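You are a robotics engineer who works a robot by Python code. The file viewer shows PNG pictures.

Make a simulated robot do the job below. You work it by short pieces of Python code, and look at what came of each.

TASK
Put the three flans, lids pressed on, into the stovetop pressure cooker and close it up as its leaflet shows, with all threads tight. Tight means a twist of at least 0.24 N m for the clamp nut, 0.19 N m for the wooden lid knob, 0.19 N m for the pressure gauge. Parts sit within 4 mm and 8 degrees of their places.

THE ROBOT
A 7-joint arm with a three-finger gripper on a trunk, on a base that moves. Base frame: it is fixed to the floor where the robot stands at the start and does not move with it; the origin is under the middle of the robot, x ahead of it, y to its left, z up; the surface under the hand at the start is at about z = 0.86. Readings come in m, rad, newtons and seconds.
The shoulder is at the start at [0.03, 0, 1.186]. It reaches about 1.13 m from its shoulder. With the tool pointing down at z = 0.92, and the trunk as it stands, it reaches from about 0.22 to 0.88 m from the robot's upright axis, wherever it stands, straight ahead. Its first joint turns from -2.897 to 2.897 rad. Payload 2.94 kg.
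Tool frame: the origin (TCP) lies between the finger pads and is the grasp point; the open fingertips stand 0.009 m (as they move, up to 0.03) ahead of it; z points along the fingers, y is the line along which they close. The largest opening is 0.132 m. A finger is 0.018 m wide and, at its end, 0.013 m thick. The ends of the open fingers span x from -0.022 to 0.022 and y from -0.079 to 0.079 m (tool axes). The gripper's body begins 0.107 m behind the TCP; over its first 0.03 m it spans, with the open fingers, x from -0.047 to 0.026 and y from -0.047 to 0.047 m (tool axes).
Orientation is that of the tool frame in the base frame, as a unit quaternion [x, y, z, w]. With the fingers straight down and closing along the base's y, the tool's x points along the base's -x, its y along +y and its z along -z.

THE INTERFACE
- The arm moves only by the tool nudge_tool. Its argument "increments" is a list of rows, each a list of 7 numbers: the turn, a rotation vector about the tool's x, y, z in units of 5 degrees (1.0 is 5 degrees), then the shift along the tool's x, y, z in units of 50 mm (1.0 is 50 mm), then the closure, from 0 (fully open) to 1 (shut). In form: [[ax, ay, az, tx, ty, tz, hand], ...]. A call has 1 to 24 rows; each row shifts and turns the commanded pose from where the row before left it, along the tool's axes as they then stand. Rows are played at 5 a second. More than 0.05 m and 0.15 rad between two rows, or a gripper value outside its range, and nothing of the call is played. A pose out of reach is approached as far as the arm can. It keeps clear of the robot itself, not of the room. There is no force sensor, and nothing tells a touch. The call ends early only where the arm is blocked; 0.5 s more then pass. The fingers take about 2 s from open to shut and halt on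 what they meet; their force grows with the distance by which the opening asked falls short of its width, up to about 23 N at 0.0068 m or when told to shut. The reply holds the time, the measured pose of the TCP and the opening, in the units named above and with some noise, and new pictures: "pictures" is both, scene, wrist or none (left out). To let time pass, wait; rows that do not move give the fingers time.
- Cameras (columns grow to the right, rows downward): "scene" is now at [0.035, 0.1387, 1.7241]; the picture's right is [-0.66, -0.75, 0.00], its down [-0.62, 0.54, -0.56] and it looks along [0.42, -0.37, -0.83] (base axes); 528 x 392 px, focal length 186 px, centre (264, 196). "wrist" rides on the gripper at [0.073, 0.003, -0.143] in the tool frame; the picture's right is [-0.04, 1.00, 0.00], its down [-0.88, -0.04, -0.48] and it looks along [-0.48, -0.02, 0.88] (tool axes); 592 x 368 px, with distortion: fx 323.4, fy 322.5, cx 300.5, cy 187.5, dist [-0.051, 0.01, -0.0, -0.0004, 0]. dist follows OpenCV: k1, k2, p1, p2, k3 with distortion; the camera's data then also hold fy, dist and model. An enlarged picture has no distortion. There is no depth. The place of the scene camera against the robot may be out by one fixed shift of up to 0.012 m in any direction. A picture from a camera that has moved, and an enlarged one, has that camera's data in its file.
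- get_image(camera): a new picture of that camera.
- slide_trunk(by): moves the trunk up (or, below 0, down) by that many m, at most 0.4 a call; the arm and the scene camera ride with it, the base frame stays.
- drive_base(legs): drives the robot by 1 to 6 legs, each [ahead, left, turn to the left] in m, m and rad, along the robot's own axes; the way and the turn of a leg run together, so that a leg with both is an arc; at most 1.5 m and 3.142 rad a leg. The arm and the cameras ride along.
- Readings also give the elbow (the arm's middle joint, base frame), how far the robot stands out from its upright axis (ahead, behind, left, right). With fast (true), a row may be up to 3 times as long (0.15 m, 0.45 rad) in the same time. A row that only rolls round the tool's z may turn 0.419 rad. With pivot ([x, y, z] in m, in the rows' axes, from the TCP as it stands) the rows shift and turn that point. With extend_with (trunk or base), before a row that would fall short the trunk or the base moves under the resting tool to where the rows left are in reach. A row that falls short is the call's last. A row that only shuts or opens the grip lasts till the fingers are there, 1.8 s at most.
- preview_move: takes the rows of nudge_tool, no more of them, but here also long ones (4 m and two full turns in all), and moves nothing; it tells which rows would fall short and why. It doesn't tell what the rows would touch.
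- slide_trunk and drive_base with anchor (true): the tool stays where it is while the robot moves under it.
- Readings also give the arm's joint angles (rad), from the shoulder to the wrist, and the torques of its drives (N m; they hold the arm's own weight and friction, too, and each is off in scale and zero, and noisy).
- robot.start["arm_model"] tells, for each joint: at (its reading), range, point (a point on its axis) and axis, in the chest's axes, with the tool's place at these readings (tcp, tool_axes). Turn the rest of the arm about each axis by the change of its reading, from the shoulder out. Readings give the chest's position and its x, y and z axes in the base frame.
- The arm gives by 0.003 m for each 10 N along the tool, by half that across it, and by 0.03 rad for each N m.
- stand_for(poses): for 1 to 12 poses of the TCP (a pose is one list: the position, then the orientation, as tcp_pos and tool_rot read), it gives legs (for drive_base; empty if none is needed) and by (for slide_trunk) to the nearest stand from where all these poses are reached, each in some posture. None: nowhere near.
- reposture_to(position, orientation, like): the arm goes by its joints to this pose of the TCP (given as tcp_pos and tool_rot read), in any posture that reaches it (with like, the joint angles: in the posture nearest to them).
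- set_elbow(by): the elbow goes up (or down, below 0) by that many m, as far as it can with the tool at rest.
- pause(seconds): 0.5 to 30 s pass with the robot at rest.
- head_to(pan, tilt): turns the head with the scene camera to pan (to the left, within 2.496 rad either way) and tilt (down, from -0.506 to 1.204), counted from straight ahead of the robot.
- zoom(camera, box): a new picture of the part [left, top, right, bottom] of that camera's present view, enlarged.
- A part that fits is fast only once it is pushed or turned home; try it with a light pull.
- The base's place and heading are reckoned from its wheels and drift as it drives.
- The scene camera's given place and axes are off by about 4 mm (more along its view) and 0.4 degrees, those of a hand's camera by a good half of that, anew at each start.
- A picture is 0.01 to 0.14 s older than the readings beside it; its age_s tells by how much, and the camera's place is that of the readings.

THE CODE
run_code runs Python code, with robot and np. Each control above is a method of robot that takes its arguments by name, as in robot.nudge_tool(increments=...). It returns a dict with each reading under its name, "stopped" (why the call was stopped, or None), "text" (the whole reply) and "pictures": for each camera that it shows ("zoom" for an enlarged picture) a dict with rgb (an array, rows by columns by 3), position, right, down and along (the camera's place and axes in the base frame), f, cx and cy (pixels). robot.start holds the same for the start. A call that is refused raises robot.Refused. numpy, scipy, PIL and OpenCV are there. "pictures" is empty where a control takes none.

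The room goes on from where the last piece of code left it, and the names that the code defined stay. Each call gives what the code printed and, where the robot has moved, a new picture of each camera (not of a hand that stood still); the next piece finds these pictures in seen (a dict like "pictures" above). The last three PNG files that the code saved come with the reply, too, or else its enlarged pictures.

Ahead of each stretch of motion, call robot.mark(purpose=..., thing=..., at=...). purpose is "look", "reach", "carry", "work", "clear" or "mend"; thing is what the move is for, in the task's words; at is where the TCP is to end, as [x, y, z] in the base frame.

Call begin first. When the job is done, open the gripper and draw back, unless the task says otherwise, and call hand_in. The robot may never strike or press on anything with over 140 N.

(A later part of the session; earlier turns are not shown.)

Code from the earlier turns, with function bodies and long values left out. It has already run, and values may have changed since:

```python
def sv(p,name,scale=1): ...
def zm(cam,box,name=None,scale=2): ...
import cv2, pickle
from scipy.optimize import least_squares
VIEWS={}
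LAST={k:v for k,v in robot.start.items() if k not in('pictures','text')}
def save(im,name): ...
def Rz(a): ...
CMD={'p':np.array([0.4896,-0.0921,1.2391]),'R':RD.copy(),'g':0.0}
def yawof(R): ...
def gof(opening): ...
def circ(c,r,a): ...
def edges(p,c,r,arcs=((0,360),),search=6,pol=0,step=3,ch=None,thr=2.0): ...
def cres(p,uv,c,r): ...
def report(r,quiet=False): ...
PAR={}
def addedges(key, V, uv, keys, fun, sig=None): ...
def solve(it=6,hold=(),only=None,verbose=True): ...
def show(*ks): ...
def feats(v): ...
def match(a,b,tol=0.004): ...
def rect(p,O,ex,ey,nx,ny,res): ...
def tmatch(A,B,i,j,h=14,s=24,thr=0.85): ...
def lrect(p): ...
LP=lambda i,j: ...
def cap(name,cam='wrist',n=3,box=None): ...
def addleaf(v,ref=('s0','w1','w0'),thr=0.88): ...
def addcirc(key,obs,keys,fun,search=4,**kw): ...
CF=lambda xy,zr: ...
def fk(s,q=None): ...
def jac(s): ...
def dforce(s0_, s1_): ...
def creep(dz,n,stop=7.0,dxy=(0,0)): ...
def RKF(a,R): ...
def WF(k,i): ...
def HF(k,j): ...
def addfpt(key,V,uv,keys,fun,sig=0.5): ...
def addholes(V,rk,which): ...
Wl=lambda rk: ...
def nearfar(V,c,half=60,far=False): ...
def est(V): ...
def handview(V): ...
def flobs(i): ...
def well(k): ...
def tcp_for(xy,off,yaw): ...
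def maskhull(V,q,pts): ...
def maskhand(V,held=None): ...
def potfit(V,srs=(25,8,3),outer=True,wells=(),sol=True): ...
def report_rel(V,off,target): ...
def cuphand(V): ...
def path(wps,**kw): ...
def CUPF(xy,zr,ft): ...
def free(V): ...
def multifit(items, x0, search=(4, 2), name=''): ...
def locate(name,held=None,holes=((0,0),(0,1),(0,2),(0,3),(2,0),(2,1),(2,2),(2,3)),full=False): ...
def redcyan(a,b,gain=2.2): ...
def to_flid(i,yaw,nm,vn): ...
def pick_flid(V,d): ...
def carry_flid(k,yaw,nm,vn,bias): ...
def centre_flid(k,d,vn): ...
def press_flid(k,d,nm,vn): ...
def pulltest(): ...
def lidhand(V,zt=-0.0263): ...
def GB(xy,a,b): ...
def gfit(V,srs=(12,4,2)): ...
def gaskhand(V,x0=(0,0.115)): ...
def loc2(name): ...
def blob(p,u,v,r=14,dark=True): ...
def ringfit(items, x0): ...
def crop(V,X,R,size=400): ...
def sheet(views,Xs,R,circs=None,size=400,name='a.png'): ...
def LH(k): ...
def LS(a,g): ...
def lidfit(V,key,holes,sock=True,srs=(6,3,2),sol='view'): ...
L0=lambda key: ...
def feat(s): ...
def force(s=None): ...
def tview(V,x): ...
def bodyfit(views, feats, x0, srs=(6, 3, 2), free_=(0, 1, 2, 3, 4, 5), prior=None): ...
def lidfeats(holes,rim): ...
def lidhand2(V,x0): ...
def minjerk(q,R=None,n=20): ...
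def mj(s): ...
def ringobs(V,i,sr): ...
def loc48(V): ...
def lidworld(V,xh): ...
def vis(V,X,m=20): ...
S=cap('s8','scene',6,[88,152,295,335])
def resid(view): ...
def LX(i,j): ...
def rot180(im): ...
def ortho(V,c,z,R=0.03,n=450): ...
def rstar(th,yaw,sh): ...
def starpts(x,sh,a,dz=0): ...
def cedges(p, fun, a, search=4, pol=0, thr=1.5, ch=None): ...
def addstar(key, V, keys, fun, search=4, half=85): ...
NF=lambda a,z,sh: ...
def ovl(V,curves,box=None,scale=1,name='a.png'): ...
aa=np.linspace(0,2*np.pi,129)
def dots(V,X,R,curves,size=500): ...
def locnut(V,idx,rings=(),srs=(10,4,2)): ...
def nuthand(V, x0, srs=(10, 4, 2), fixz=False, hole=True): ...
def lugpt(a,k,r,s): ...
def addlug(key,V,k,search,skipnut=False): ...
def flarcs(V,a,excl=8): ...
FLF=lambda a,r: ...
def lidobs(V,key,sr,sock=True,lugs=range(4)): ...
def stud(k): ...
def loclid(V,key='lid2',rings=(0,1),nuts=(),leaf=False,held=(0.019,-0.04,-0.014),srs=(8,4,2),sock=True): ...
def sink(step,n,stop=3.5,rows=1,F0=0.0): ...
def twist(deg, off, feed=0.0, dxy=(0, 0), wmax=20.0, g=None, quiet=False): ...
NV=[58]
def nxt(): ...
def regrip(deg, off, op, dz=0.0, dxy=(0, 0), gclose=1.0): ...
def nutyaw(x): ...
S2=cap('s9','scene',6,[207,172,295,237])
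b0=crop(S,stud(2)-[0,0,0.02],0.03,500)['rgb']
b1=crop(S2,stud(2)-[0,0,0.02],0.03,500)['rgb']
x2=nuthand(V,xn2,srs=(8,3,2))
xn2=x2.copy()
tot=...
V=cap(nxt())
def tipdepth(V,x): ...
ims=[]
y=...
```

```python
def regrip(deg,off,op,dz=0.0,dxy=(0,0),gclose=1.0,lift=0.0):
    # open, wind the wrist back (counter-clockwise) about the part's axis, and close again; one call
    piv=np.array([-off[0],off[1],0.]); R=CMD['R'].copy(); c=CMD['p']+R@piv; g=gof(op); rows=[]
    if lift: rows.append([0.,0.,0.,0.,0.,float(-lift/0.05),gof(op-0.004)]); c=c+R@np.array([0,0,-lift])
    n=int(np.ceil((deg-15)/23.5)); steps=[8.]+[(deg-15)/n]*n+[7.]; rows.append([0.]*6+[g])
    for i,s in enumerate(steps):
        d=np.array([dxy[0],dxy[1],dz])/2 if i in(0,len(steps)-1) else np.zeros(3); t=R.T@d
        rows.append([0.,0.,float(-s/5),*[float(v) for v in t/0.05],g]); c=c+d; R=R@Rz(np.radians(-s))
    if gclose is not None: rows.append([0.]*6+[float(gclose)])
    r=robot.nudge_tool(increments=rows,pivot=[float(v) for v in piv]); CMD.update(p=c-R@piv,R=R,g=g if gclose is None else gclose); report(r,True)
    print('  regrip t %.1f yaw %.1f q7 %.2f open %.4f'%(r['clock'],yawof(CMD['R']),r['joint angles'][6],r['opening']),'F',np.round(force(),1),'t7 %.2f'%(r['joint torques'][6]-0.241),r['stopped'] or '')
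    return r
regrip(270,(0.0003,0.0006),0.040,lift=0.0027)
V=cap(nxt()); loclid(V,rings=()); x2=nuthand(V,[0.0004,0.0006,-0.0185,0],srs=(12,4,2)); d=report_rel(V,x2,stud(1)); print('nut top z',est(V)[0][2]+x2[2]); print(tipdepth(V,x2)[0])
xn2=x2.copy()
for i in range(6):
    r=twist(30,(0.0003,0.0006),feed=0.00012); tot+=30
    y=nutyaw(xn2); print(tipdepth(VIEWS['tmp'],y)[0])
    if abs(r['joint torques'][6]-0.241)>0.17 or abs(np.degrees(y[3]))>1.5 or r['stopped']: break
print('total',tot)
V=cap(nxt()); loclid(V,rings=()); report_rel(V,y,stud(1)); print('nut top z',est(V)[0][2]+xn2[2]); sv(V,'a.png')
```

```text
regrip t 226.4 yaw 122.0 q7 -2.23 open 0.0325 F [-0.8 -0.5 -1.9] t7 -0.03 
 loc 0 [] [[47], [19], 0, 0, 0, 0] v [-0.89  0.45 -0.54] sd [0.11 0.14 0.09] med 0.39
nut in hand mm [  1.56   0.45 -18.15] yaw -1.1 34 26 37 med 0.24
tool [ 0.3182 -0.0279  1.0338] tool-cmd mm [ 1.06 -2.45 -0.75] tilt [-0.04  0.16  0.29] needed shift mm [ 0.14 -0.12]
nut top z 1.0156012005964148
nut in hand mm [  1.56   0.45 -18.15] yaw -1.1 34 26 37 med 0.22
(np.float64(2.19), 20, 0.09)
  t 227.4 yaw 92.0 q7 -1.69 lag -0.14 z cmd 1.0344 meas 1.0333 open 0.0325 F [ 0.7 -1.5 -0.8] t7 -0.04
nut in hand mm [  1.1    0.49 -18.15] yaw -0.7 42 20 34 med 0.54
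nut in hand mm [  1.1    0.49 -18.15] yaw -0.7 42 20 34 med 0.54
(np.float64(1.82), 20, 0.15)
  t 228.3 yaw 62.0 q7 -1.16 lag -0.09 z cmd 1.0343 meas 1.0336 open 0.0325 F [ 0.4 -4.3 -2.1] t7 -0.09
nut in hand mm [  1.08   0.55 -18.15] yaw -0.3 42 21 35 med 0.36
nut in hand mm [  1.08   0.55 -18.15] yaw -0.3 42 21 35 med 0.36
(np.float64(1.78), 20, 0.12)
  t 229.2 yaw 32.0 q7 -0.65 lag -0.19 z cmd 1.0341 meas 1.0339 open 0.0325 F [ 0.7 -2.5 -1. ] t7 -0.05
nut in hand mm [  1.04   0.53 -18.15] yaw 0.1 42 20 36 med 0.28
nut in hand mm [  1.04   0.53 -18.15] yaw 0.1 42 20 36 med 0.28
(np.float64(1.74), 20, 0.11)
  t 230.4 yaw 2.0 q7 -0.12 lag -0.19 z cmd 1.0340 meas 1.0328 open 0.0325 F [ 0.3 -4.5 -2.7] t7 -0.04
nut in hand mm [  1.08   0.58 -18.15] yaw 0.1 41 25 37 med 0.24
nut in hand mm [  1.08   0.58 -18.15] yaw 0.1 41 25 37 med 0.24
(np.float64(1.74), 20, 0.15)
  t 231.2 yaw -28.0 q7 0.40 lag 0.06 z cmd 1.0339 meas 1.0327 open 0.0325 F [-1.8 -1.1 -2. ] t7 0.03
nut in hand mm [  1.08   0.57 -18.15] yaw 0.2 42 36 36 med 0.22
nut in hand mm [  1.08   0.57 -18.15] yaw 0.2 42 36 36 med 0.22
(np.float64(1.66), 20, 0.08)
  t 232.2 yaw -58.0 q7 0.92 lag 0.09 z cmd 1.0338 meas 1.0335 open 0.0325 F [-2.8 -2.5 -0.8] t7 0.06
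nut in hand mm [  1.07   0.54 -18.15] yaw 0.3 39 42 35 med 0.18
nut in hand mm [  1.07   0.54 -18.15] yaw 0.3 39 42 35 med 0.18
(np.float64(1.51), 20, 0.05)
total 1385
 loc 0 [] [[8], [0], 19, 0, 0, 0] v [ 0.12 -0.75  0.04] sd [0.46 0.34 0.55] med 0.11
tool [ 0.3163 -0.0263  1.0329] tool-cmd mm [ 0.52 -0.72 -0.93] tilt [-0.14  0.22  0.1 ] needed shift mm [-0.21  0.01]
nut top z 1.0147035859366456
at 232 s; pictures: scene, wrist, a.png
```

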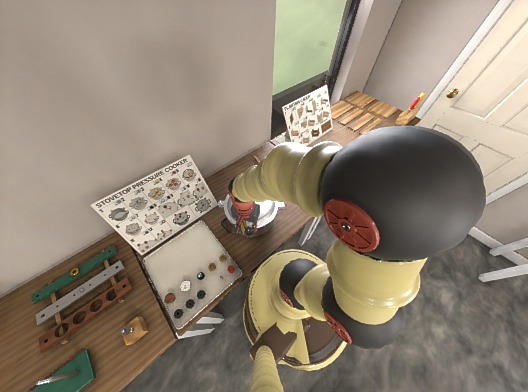

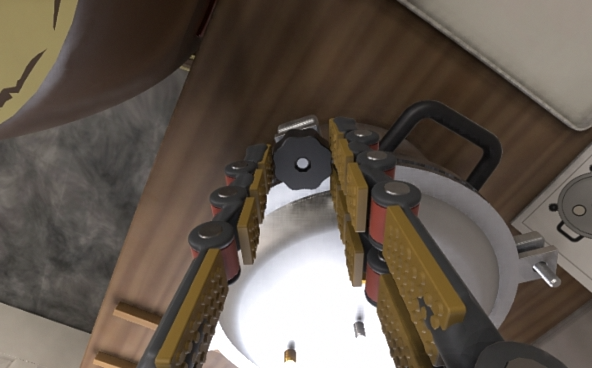

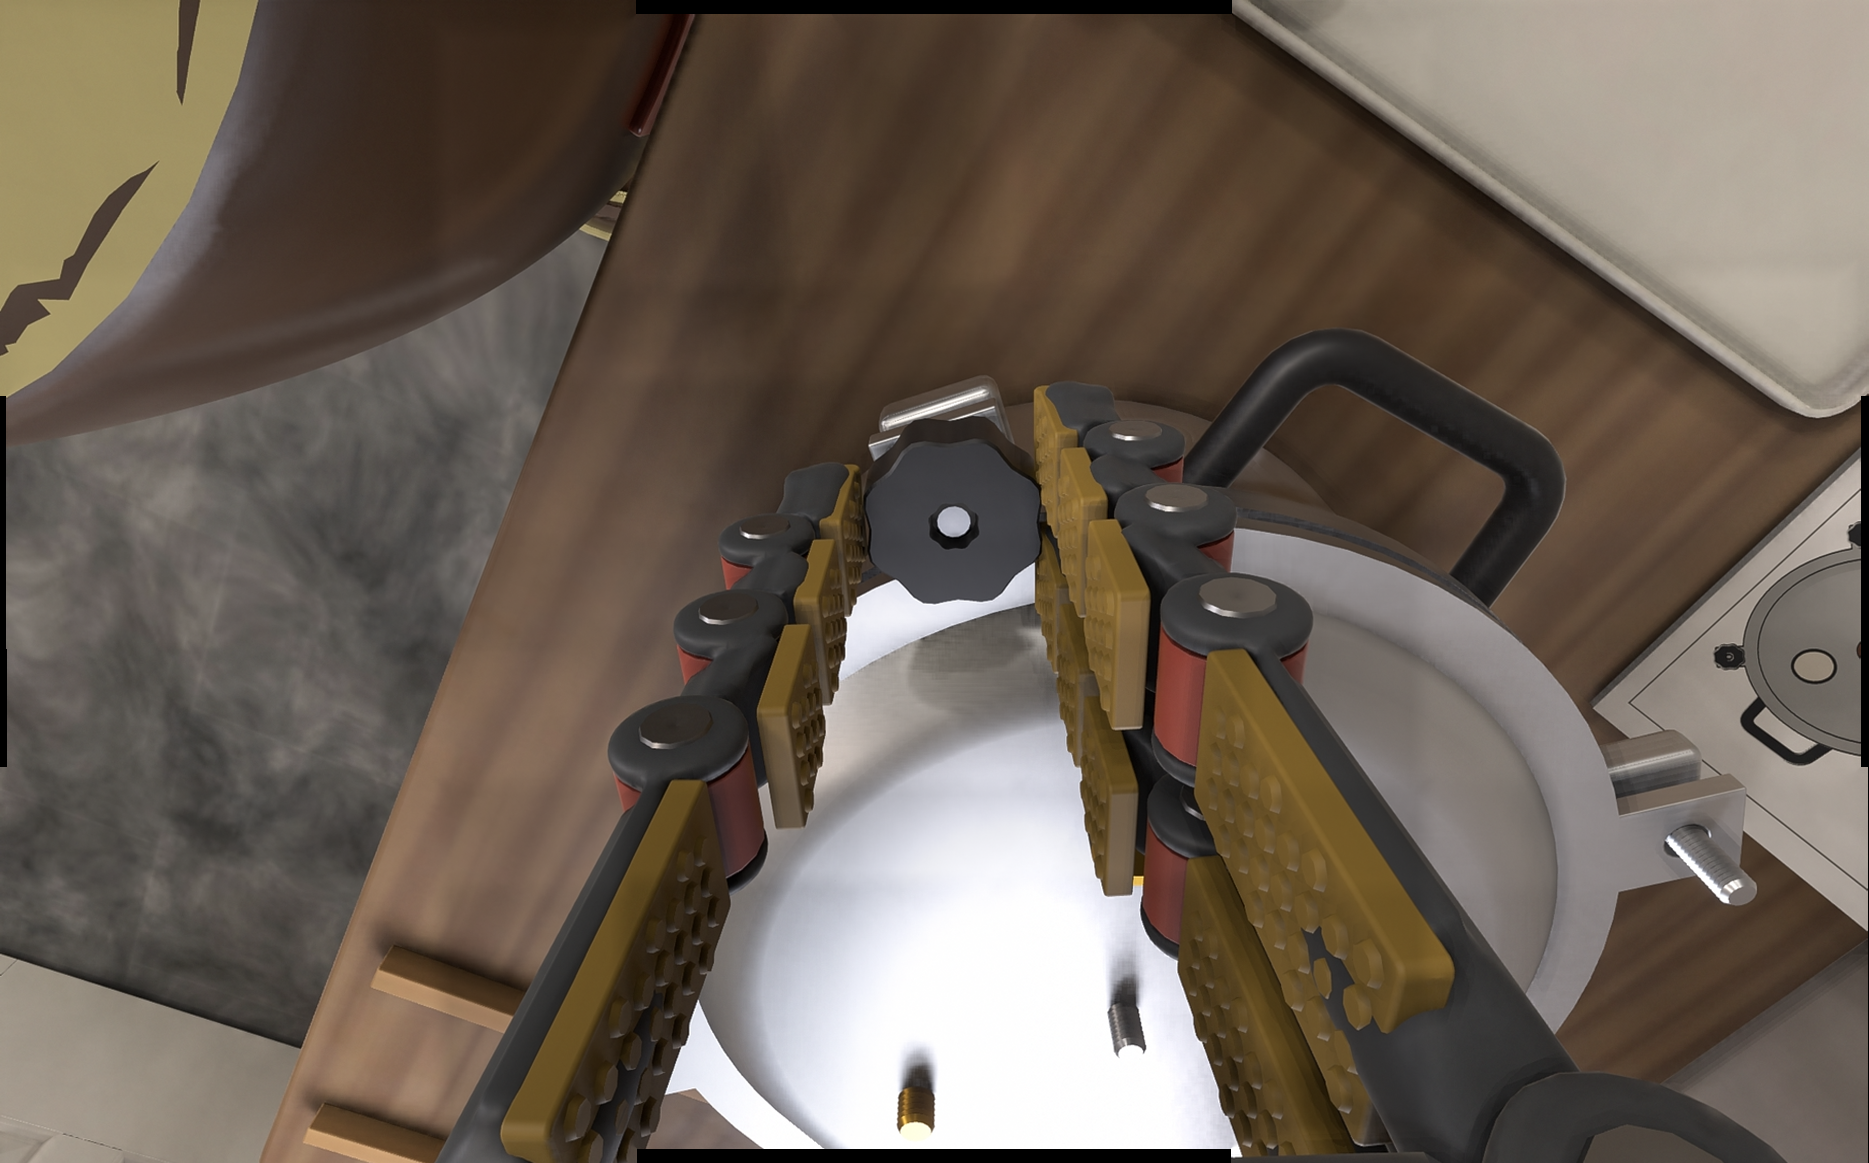

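```python
V=VIEWS['w%d'%NV[0]]; print(V['name']); ims=[]; a=aa[::4]
for nm,k in (('w58',0),('w60',0),(V['name'],0),('w68',2)):
    W=VIEWS[nm]; s=stud(k); h=LH(k)(PAR['lid2'],PAR['lidg']); A=PAR['lid2']; w,L=PAR['lugw']
    ims.append(dots(W,s-[0,0,0.016],0.028,[circ(s,0.003,a),circ(h[:3],h[3],a),np.vstack([lugpt(A,k,np.linspace(0.127,L,10),w),lugpt(A,k,np.linspace(0.127,L,10),-w),lugpt(A,k,L,np.linspace(-w,w,10))])],480))
Z=zm('wrist',[255,105,345,161]); Z2=zm('scene',[207,172,295,237])
save(np.hstack(ims),'a.png'); save(cv2.resize(Z['rgb'],None,fx=2,fy=2,interpolation=cv2.INTER_CUBIC),'b.png'); save(cv2.resize(Z2['rgb'],None,fx=2,fy=2,interpolation=cv2.INTER_CUBIC),'c.png')
```

```text
w70
at 232 s; pictures: a.png, b.png, c.png
```

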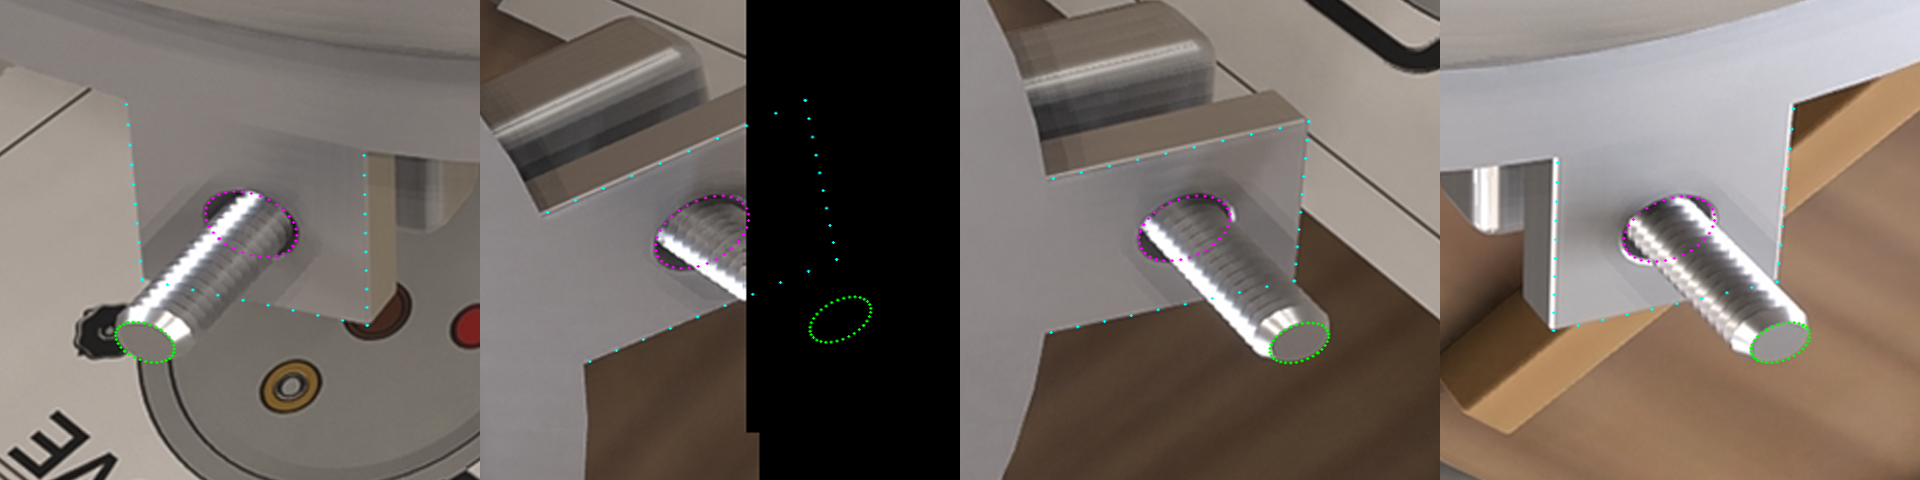

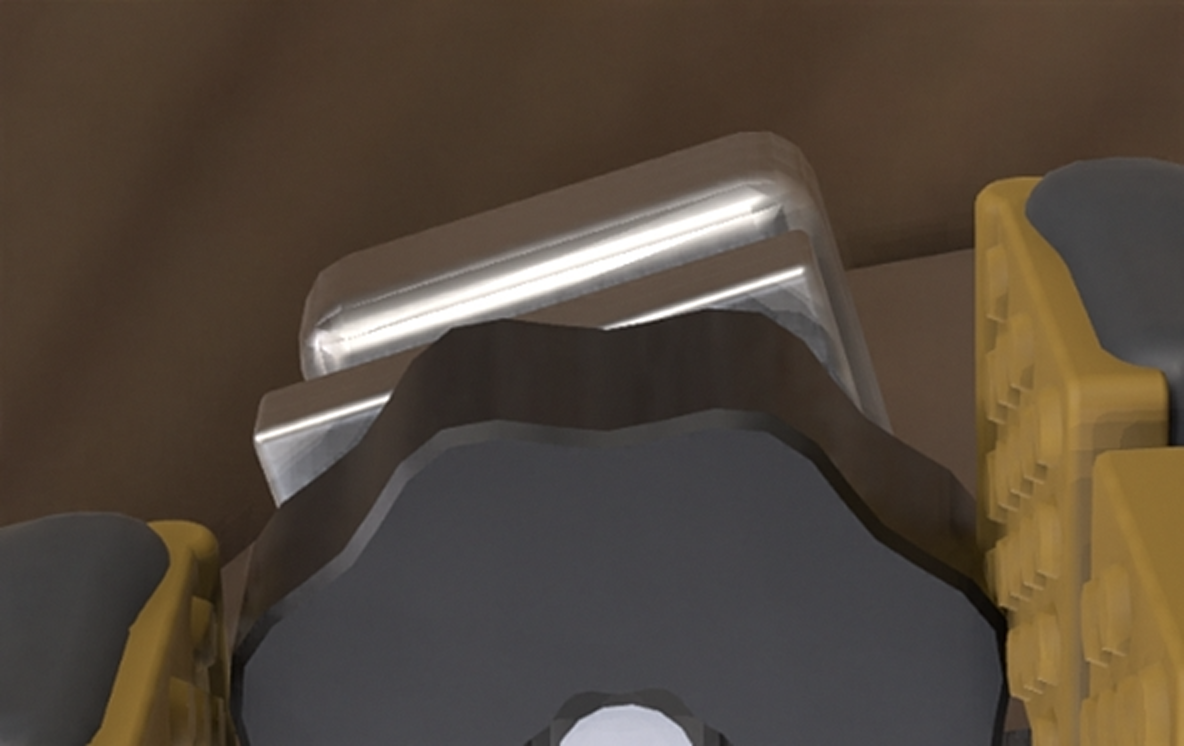

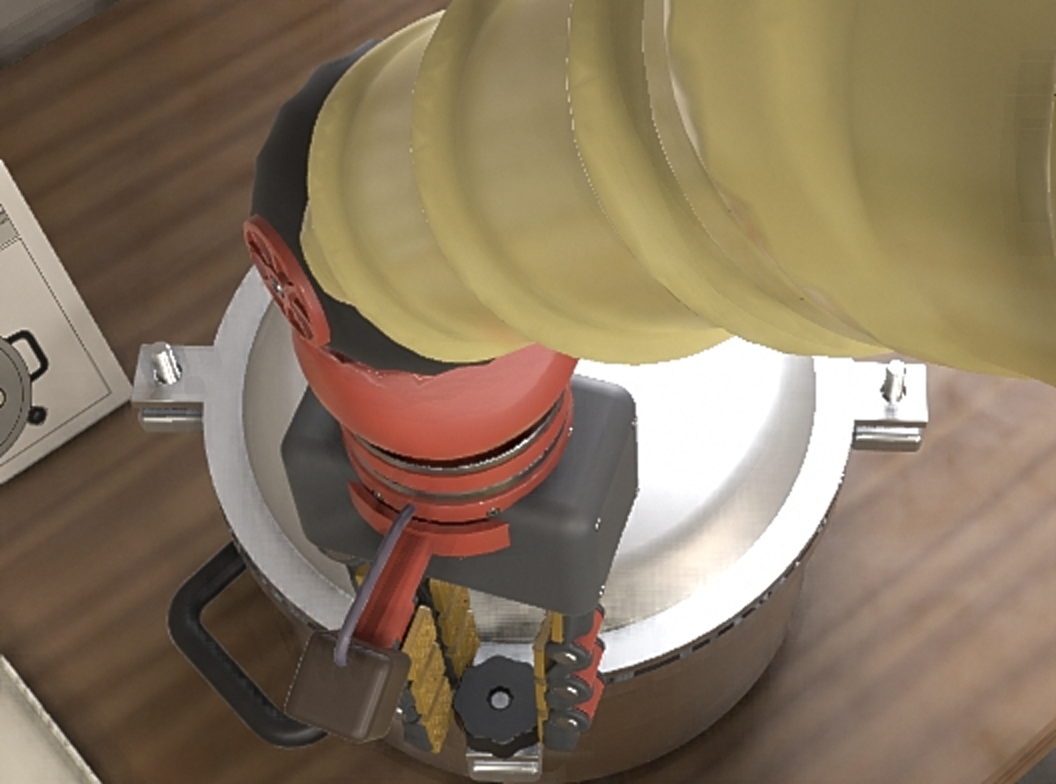

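```python
import io,contextlib
def quiet(f,*a,**k):
    with contextlib.redirect_stdout(io.StringIO()): return f(*a,**k)
def nutcheck(x):
    V=cap('tmp',box=[205,100,400,222]); y=quiet(nuthand,V,x,srs=(12,4,2),fixz=True); b=quiet(tipdepth,V,y)[0]
    print('     nut in hand',np.round(y[:2]*1e3,2),'yaw %.1f'%np.degrees(y[3]),'tip depth',b and float(b[0])); return y,(b and float(b[0]))
for deg in (35,35,35):
    r=twist(deg,(0.0005,0.0006),feed=0.00014); tot+=deg
    y,td=nutcheck(xn2)
    if abs(r['joint torques'][6]-0.241)>0.17 or abs(np.degrees(y[3]))>1.5 or r['stopped']: break
print('total',tot); sv(VIEWS['tmp'],'a.png')
```

```text
t 233.1 yaw -93.0 q7 1.54 lag -0.29 z cmd 1.0336 meas 1.0337 open 0.0325 F [-2.4 -1.4 -2.7] t7 0.04
     nut in hand [1.06 0.53] yaw 0.0 tip depth 1.4
  t 234.0 yaw -128.0 q7 2.14 lag -0.05 z cmd 1.0335 meas 1.0321 open 0.0325 F [-2.7 -0.1  0.9] t7 0.06
     nut in hand [0.88 0.75] yaw 0.3 tip depth 0.95
  t 235.0 yaw -163.0 q7 2.75 lag 0.02 z cmd 1.0334 meas 1.0323 open 0.0325 F [0.5 2.5 0.8] t7 0.08
     nut in hand [1.01 0.58] yaw 0.6 tip depth 1.17
total 1490
at 235 s; pictures: scene, wrist, a.png
```

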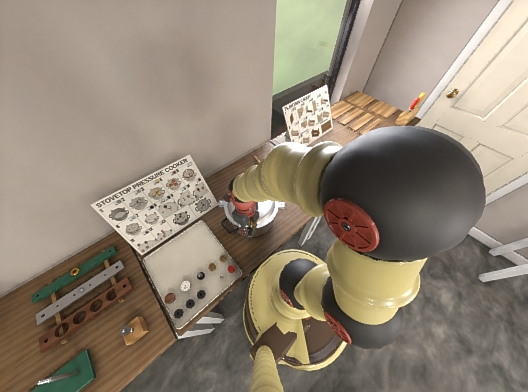

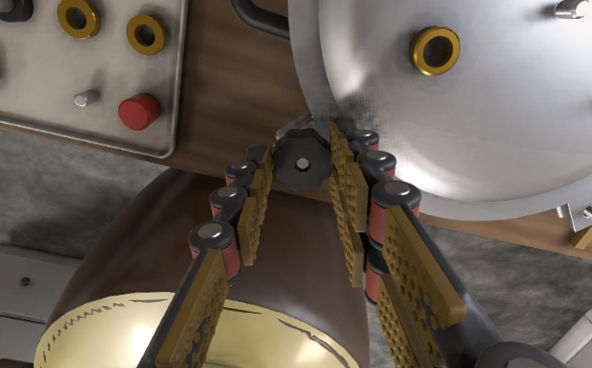

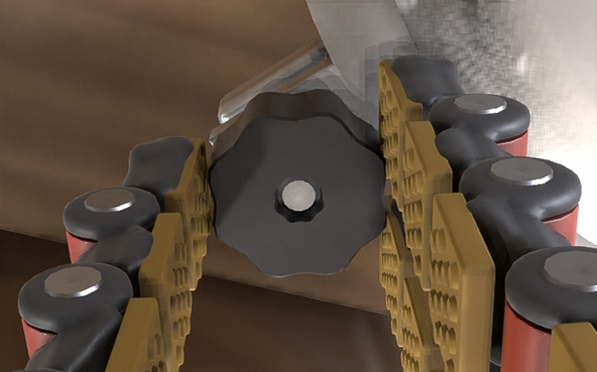

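```python
V=cap(nxt()); print(V['name'])
# fix the camera on the tray parts and the pot only, then see where the lid lies
def locfixed(W):
    maskhand(W,(0.019,-0.04,-0.014))
    for sr in(8,4,2): m=[ringobs(W,i,sr) for i in(0,1)]+lidobs(W,'lid2',sr); solve(only=['v_'+W['name']],verbose=False)
    print(W['name'],m,[(k,round(float(np.median(np.abs(r))),2)) for k,r in resid(W['name'])],est(W)[0])
for nm in('w62','w64',V['name']): locfixed(VIEWS[nm])
ims=[]; im2=[]
for nm in('w62','w64',V['name']):
    W=VIEWS[nm]; A=PAR['lid2']; w,L=PAR['lugw']; a=aa[::4]
    for k,lst in((1,ims),(2,im2)):
        s=stud(k); h=LH(k)(A,PAR['lidg'])
        lst.append(dots(W,s-[0,0,0.022],0.028,[circ(s,0.003,a),circ(h[:3],h[3],a),np.vstack([lugpt(A,k,np.linspace(0.127,L,10),w),lugpt(A,k,np.linspace(0.127,L,10),-w),lugpt(A,k,L,np.linspace(-w,w,10))])],600))
save(np.vstack([np.hstack(ims),np.hstack(im2)]),'a.png')
```

```text
w71
w62 [[45], [45], [24], [30], 0, 0, 12, 0] [('lid2fl', 0.3), ('lid2s', 0.44), ('lid2lug2', 0.19), ('ring0', 0.09), ('ring1', 0.1)] [ 0.3171 -0.0262  1.0353]
w64 [[45], [45], [24], [30], 0, 0, 11, 0] [('lid2fl', 0.44), ('lid2s', 0.42), ('lid2lug2', 0.23), ('ring0', 0.08), ('ring1', 0.13)] [ 0.3177 -0.026   1.0335]
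w71 [[45], [45], [24], [30], 0, 0, 10, 0] [('ring0', 0.13), ('ring1', 0.19), ('lid2fl', 0.52), ('lid2s', 0.47), ('lid2lug2', 0.36)] [ 0.3177 -0.0261  1.0328]
at 235 s; pictures: a.png
```

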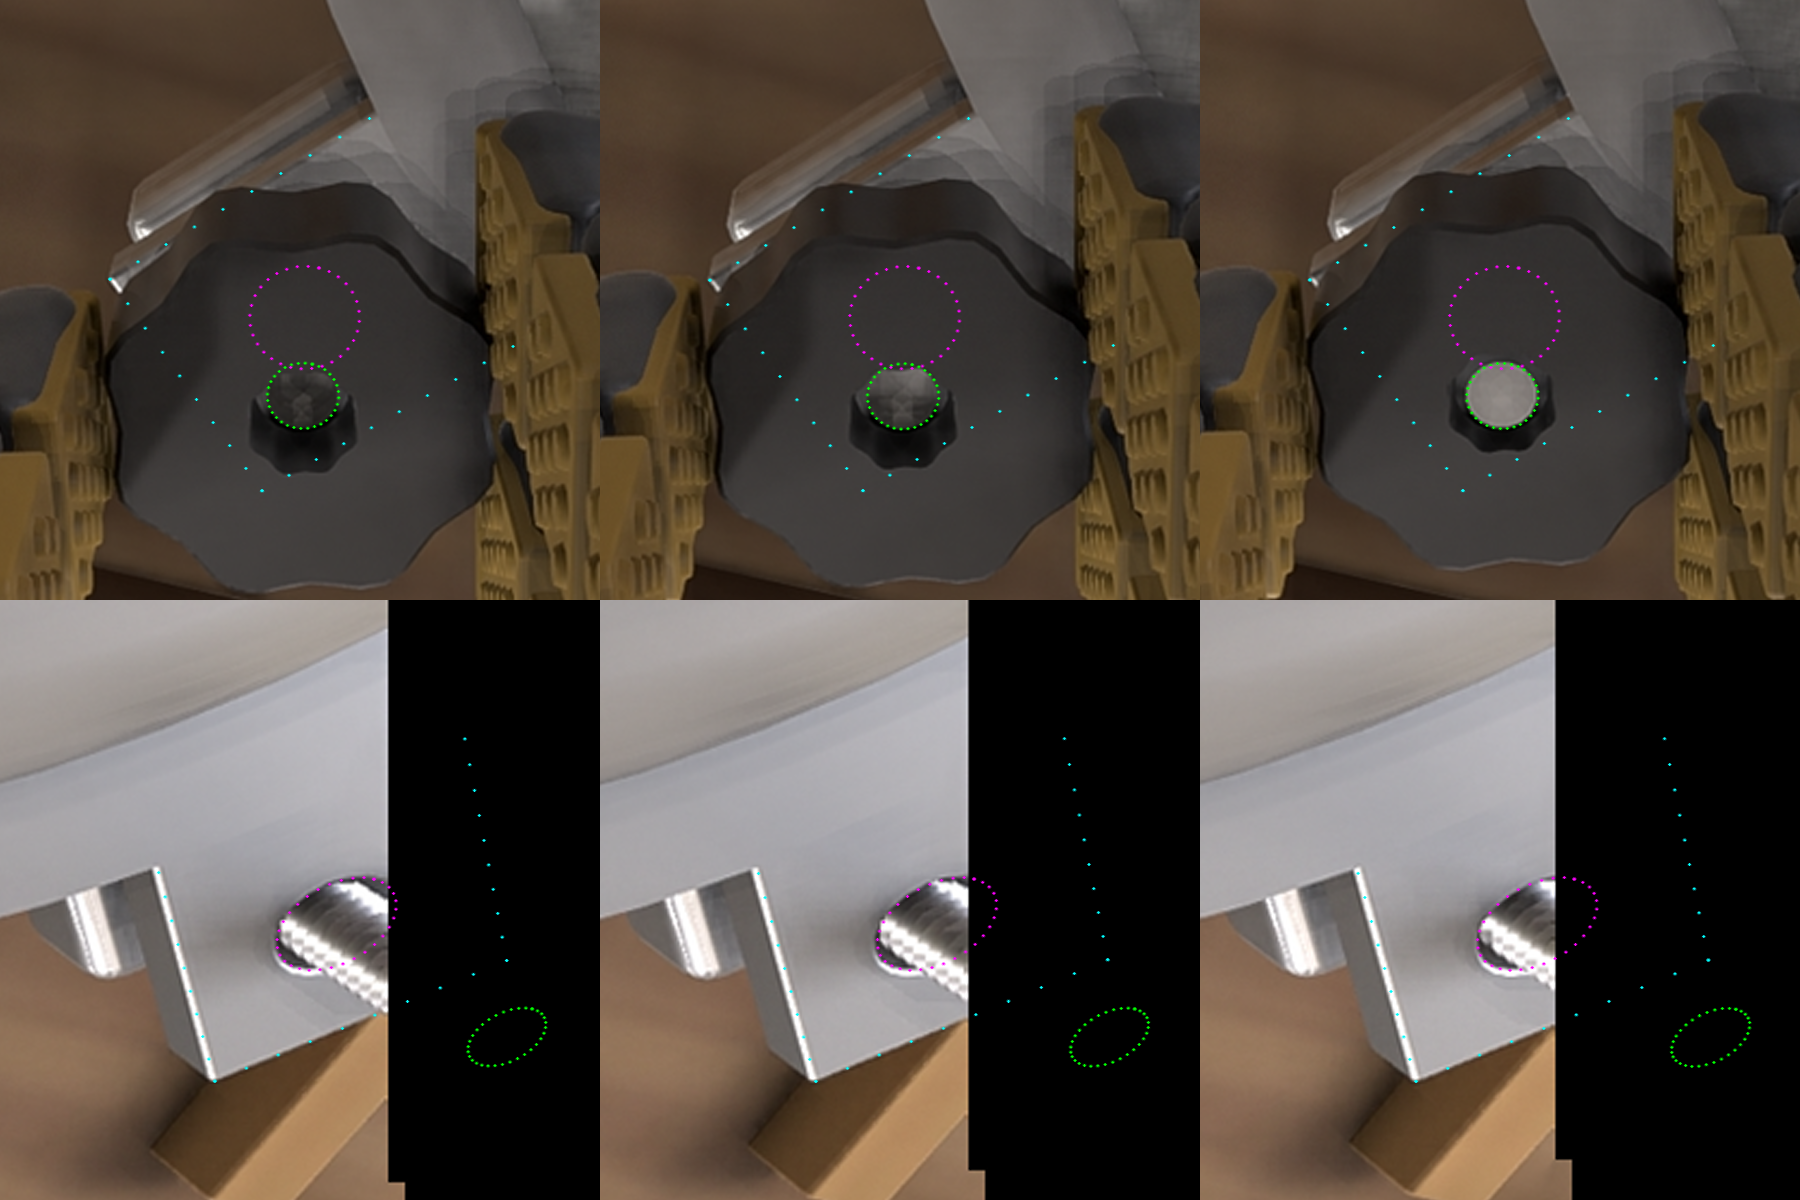

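```python
regrip(270,(0.0005,0.0006),0.040,lift=0.0008)
V=cap(nxt()); loclid(V,rings=()); x2=nuthand(V,[0.0004,0.0006,-0.0185,0],srs=(12,4,2)); d=report_rel(V,x2,stud(1)); print('nut top z',est(V)[0][2]+x2[2])
xn2=x2.copy()
for i in range(9):
    r=twist(30,(0.0005,0.0006),feed=0.0001); tot+=30
    y,td=nutcheck(xn2)
    if abs(r['joint torques'][6]-0.241)>0.17 or abs(np.degrees(y[3]))>1.5 or r['stopped']: break
print('total',tot); sv(VIEWS['tmp'],'a.png')
```

```text
regrip t 240.0 yaw 107.0 q7 -1.97 open 0.0319 F [-1.9 -0.1 -0.1] t7 0.03 
 loc 0 [] [[45], [28], 0, 0, 0, 0] v [-1.57  0.15 -0.51] sd [0.12 0.14 0.09] med 0.36
nut in hand mm [  0.78   0.7  -20.24] yaw 1.3 40 21 37 med 0.33
tool [ 0.3178 -0.0272  1.0343] tool-cmd mm [ 0.52 -1.24  0.09] tilt [0.12 0.17 0.04] needed shift mm [ 0.21 -0.32]
nut top z 1.0140105953291079
  t 241.2 yaw 77.0 q7 -1.44 lag -0.02 z cmd 1.0341 meas 1.0340 open 0.0319 F [-1.1  0.4 -2.8] t7 0.06
     nut in hand [0.8  0.59] yaw 0.9 tip depth 0.9
  t 242.1 yaw 47.0 q7 -0.92 lag 0.28 z cmd 1.0340 meas 1.0335 open 0.0319 F [-1.3 -0.   1.8] t7 0.08
     nut in hand [0.8  0.66] yaw 0.8 tip depth 0.79
  t 243.0 yaw 17.0 q7 -0.39 lag 0.35 z cmd 1.0339 meas 1.0330 open 0.0319 F [ 0.1 -3.2  0.7] t7 0.12
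     nut in hand [0.9  0.62] yaw 1.1 tip depth 0.95
  t 244.0 yaw -13.0 q7 0.13 lag 0.11 z cmd 1.0338 meas 1.0331 open 0.0319 F [-2.6 -3.5  1.2] t7 0.31
     nut in hand [2.61 0.37] yaw 14.1 tip depth 0.88
total 1610
at 244 s; pictures: scene, wrist, a.png
```

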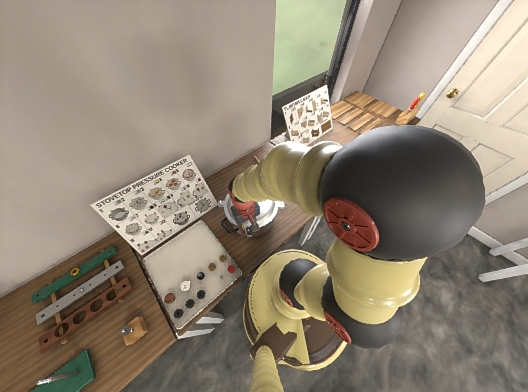

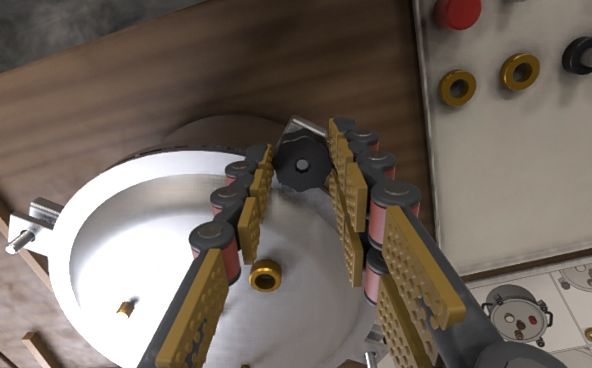

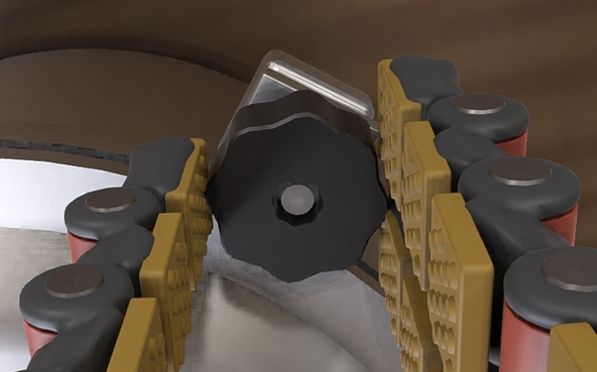

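```python
print(robot.get_image(camera='wrist').keys())
def t7(n=3):
    v=[LAST['joint torques'][6]]
    for i in range(n): r=robot.pause(seconds=0.5); v.append(r['joint torques'][6])
    v=np.array(v)-0.241; print('   t7',np.round(v,2),'mean %.3f'%v.mean()); return v.mean()
yy=y.copy()
for i in range(4):
    r=twist(10,(0.0005,0.0006)); g0=yy.copy(); g0[3]+=np.radians(8)
    yy,td=nutcheck(g0); print('     abs %.1f'%(yawof(CMD['R'])+np.degrees(yy[3])))
sv(VIEWS['tmp'],'a.png',2)
```

```text
dict_keys(['stopped', 'text', 'taken', 'pictures'])
  t 244.8 yaw -23.0 q7 0.29 lag 0.87 z cmd 1.0338 meas 1.0328 open 0.0313 F [-5.5  0.7  2.6] t7 0.49
     nut in hand [ 4.03 -0.21] yaw 23.3 tip depth 0.98
     abs 0.3
  t 245.6 yaw -33.0 q7 0.47 lag 0.61 z cmd 1.0338 meas 1.0328 open 0.0333 F [-1.7 -1.4  0.9] t7 0.28
     nut in hand [ 2.17 -0.35] yaw 33.3 tip depth 0.99
     abs 0.3
  t 246.2 yaw -43.0 q7 0.65 lag 0.58 z cmd 1.0338 meas 1.0329 open 0.0327 F [-0.2 -4.6  3.4] t7 0.29
     nut in hand [1.05 0.6 ] yaw 43.4 tip depth 0.97
     abs 0.4
  t 247.0 yaw -53.0 q7 0.83 lag 0.37 z cmd 1.0338 meas 1.0320 open 0.0321 F [-1.7 -0.6 -0.8] t7 0.26
     nut in hand [2.37 0.54] yaw 53.9 tip depth 1.0
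     abs 0.9
at 247 s; pictures: scene, wrist, a.png
```

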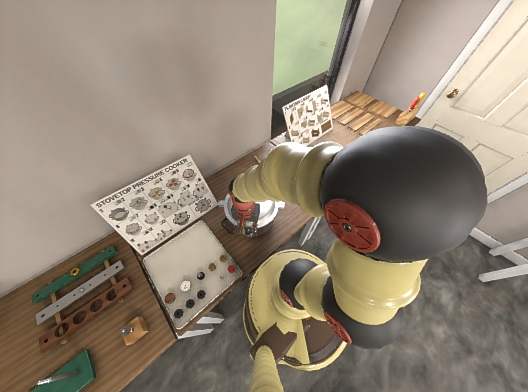

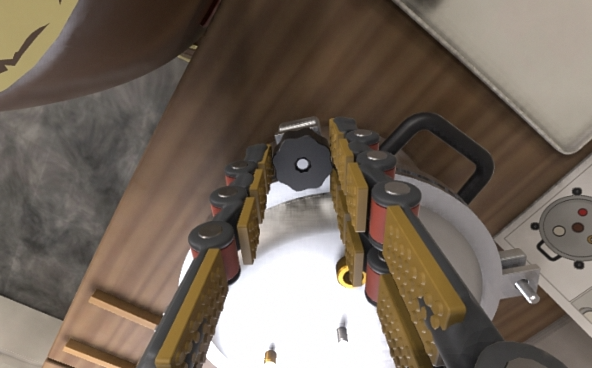

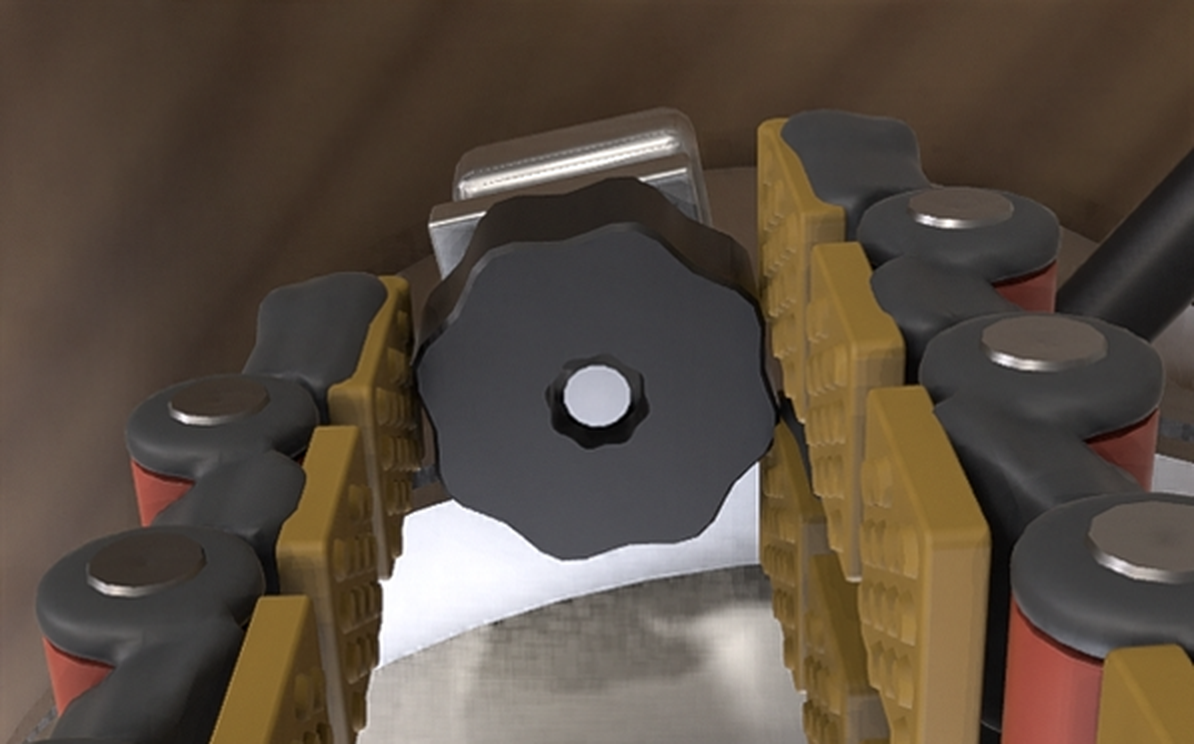

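```python
P0=dict(pin=(0.2745,0.166,0.88),cap=(0.2745,0.117,0.88),wt=(0.341,0.231,0.885),gauge=(0.341,0.298,0.89),knob=(0.341,0.366,0.885))
for k in ('w55','w56','w57'): pass
for nm,X in P0.items(): print(nm,[(k,int(V['f']/np.linalg.norm(np.array(X)-V['position'])),int(np.degrees(np.arccos((V['position']-X)[2]/np.linalg.norm(np.array(X)-V['position']))))) for k,V in VIEWS.items() if vis(V,X,40) and k!='tmp'])
rows=[]
for nm,vs in (('pin',['w52','w54','w62','w66','s8']),('cap',['w50','w54','w62','w66','s8']),('wt',['w51','w52','w54','w7','s8'])):
    rows.append(np.hstack([crop(VIEWS[v],np.array(P0[nm]),0.032 if nm=='wt' else 0.024,380)['rgb'] for v in vs]))
save(np.vstack(rows),'a.png'); rows=[]
for nm,vs in (('gauge',['w53','w54','w57','w7','s8']),('knob',['w51','w52','w65','w7','s8'])):
    rows.append(np.hstack([crop(VIEWS[v],np.array(P0[nm]),0.036,380)['rgb'] for v in vs]))
save(np.vstack(rows),'b.png')
```

```text
pin [('s0', 1043, 15), ('w9', 2093, 63), ('s8', 1250, 15), ('w51', 4470, 5), ('w52', 5879, 7), ('w53', 5824, 6), ('w54', 2401, 37), ('w55', 2436, 38), ('w56', 2468, 38), ('w57', 2511, 39), ('w58', 2462, 40), ('w62', 2691, 34), ('w63', 2503, 40), ('w64', 2699, 34), ('w65', 2509, 40), ('w66', 2787, 32), ('w67', 2447, 42), ('w68', 2791, 32), ('w69', 2439, 42), ('w71', 2700, 35), ('w72', 2429, 42)]
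cap [('s0', 1043, 15), ('w9', 2303, 60), ('w48', 2237, 41), ('s8', 1250, 15), ('w54', 2557, 32), ('w55', 2600, 33), ('w56', 2638, 33), ('w57', 2691, 34), ('w58', 2667, 35), ('w62', 2855, 29), ('w63', 2687, 34), ('w64', 2865, 29), ('w65', 2695, 34), ('w66', 2948, 26), ('w67', 2643, 36), ('w68', 2954, 26), ('w69', 2634, 36), ('w71', 2868, 29), ('w72', 2628, 36)]
wt [('s0', 1021, 20), ('w7', 3117, 42), ('s8', 1223, 20), ('w51', 4085, 27), ('w52', 5009, 35), ('w53', 5010, 34), ('w54', 2266, 42), ('w55', 2295, 43), ('w56', 2322, 43), ('w57', 2357, 44), ('w58', 2211, 48), ('w63', 2343, 45), ('w65', 2346, 45), ('w67', 2254, 47), ('w69', 2247, 47), ('w72', 2220, 48)]
gauge [('s0', 1016, 21), ('s8', 1217, 21), ('w51', 3656, 39), ('w52', 4248, 47), ('w53', 4265, 46), ('w54', 2054, 49), ('w55', 2075, 49), ('w56', 2095, 50), ('w57', 2120, 51), ('w58', 1991, 53), ('w63', 2106, 51), ('w65', 2108, 51), ('w67', 2025, 53), ('w69', 2019, 53), ('w72', 1995, 54)]
knob [('s0', 995, 23), ('w29', 5312, 19), ('s8', 1193, 23), ('w51', 3099, 47), ('w52', 3444, 55), ('w53', 3462, 55), ('w58', 1777, 57), ('w67', 1803, 57), ('w69', 1799, 57), ('w72', 1779, 57)]
at 247 s; pictures: a.png, b.png
```

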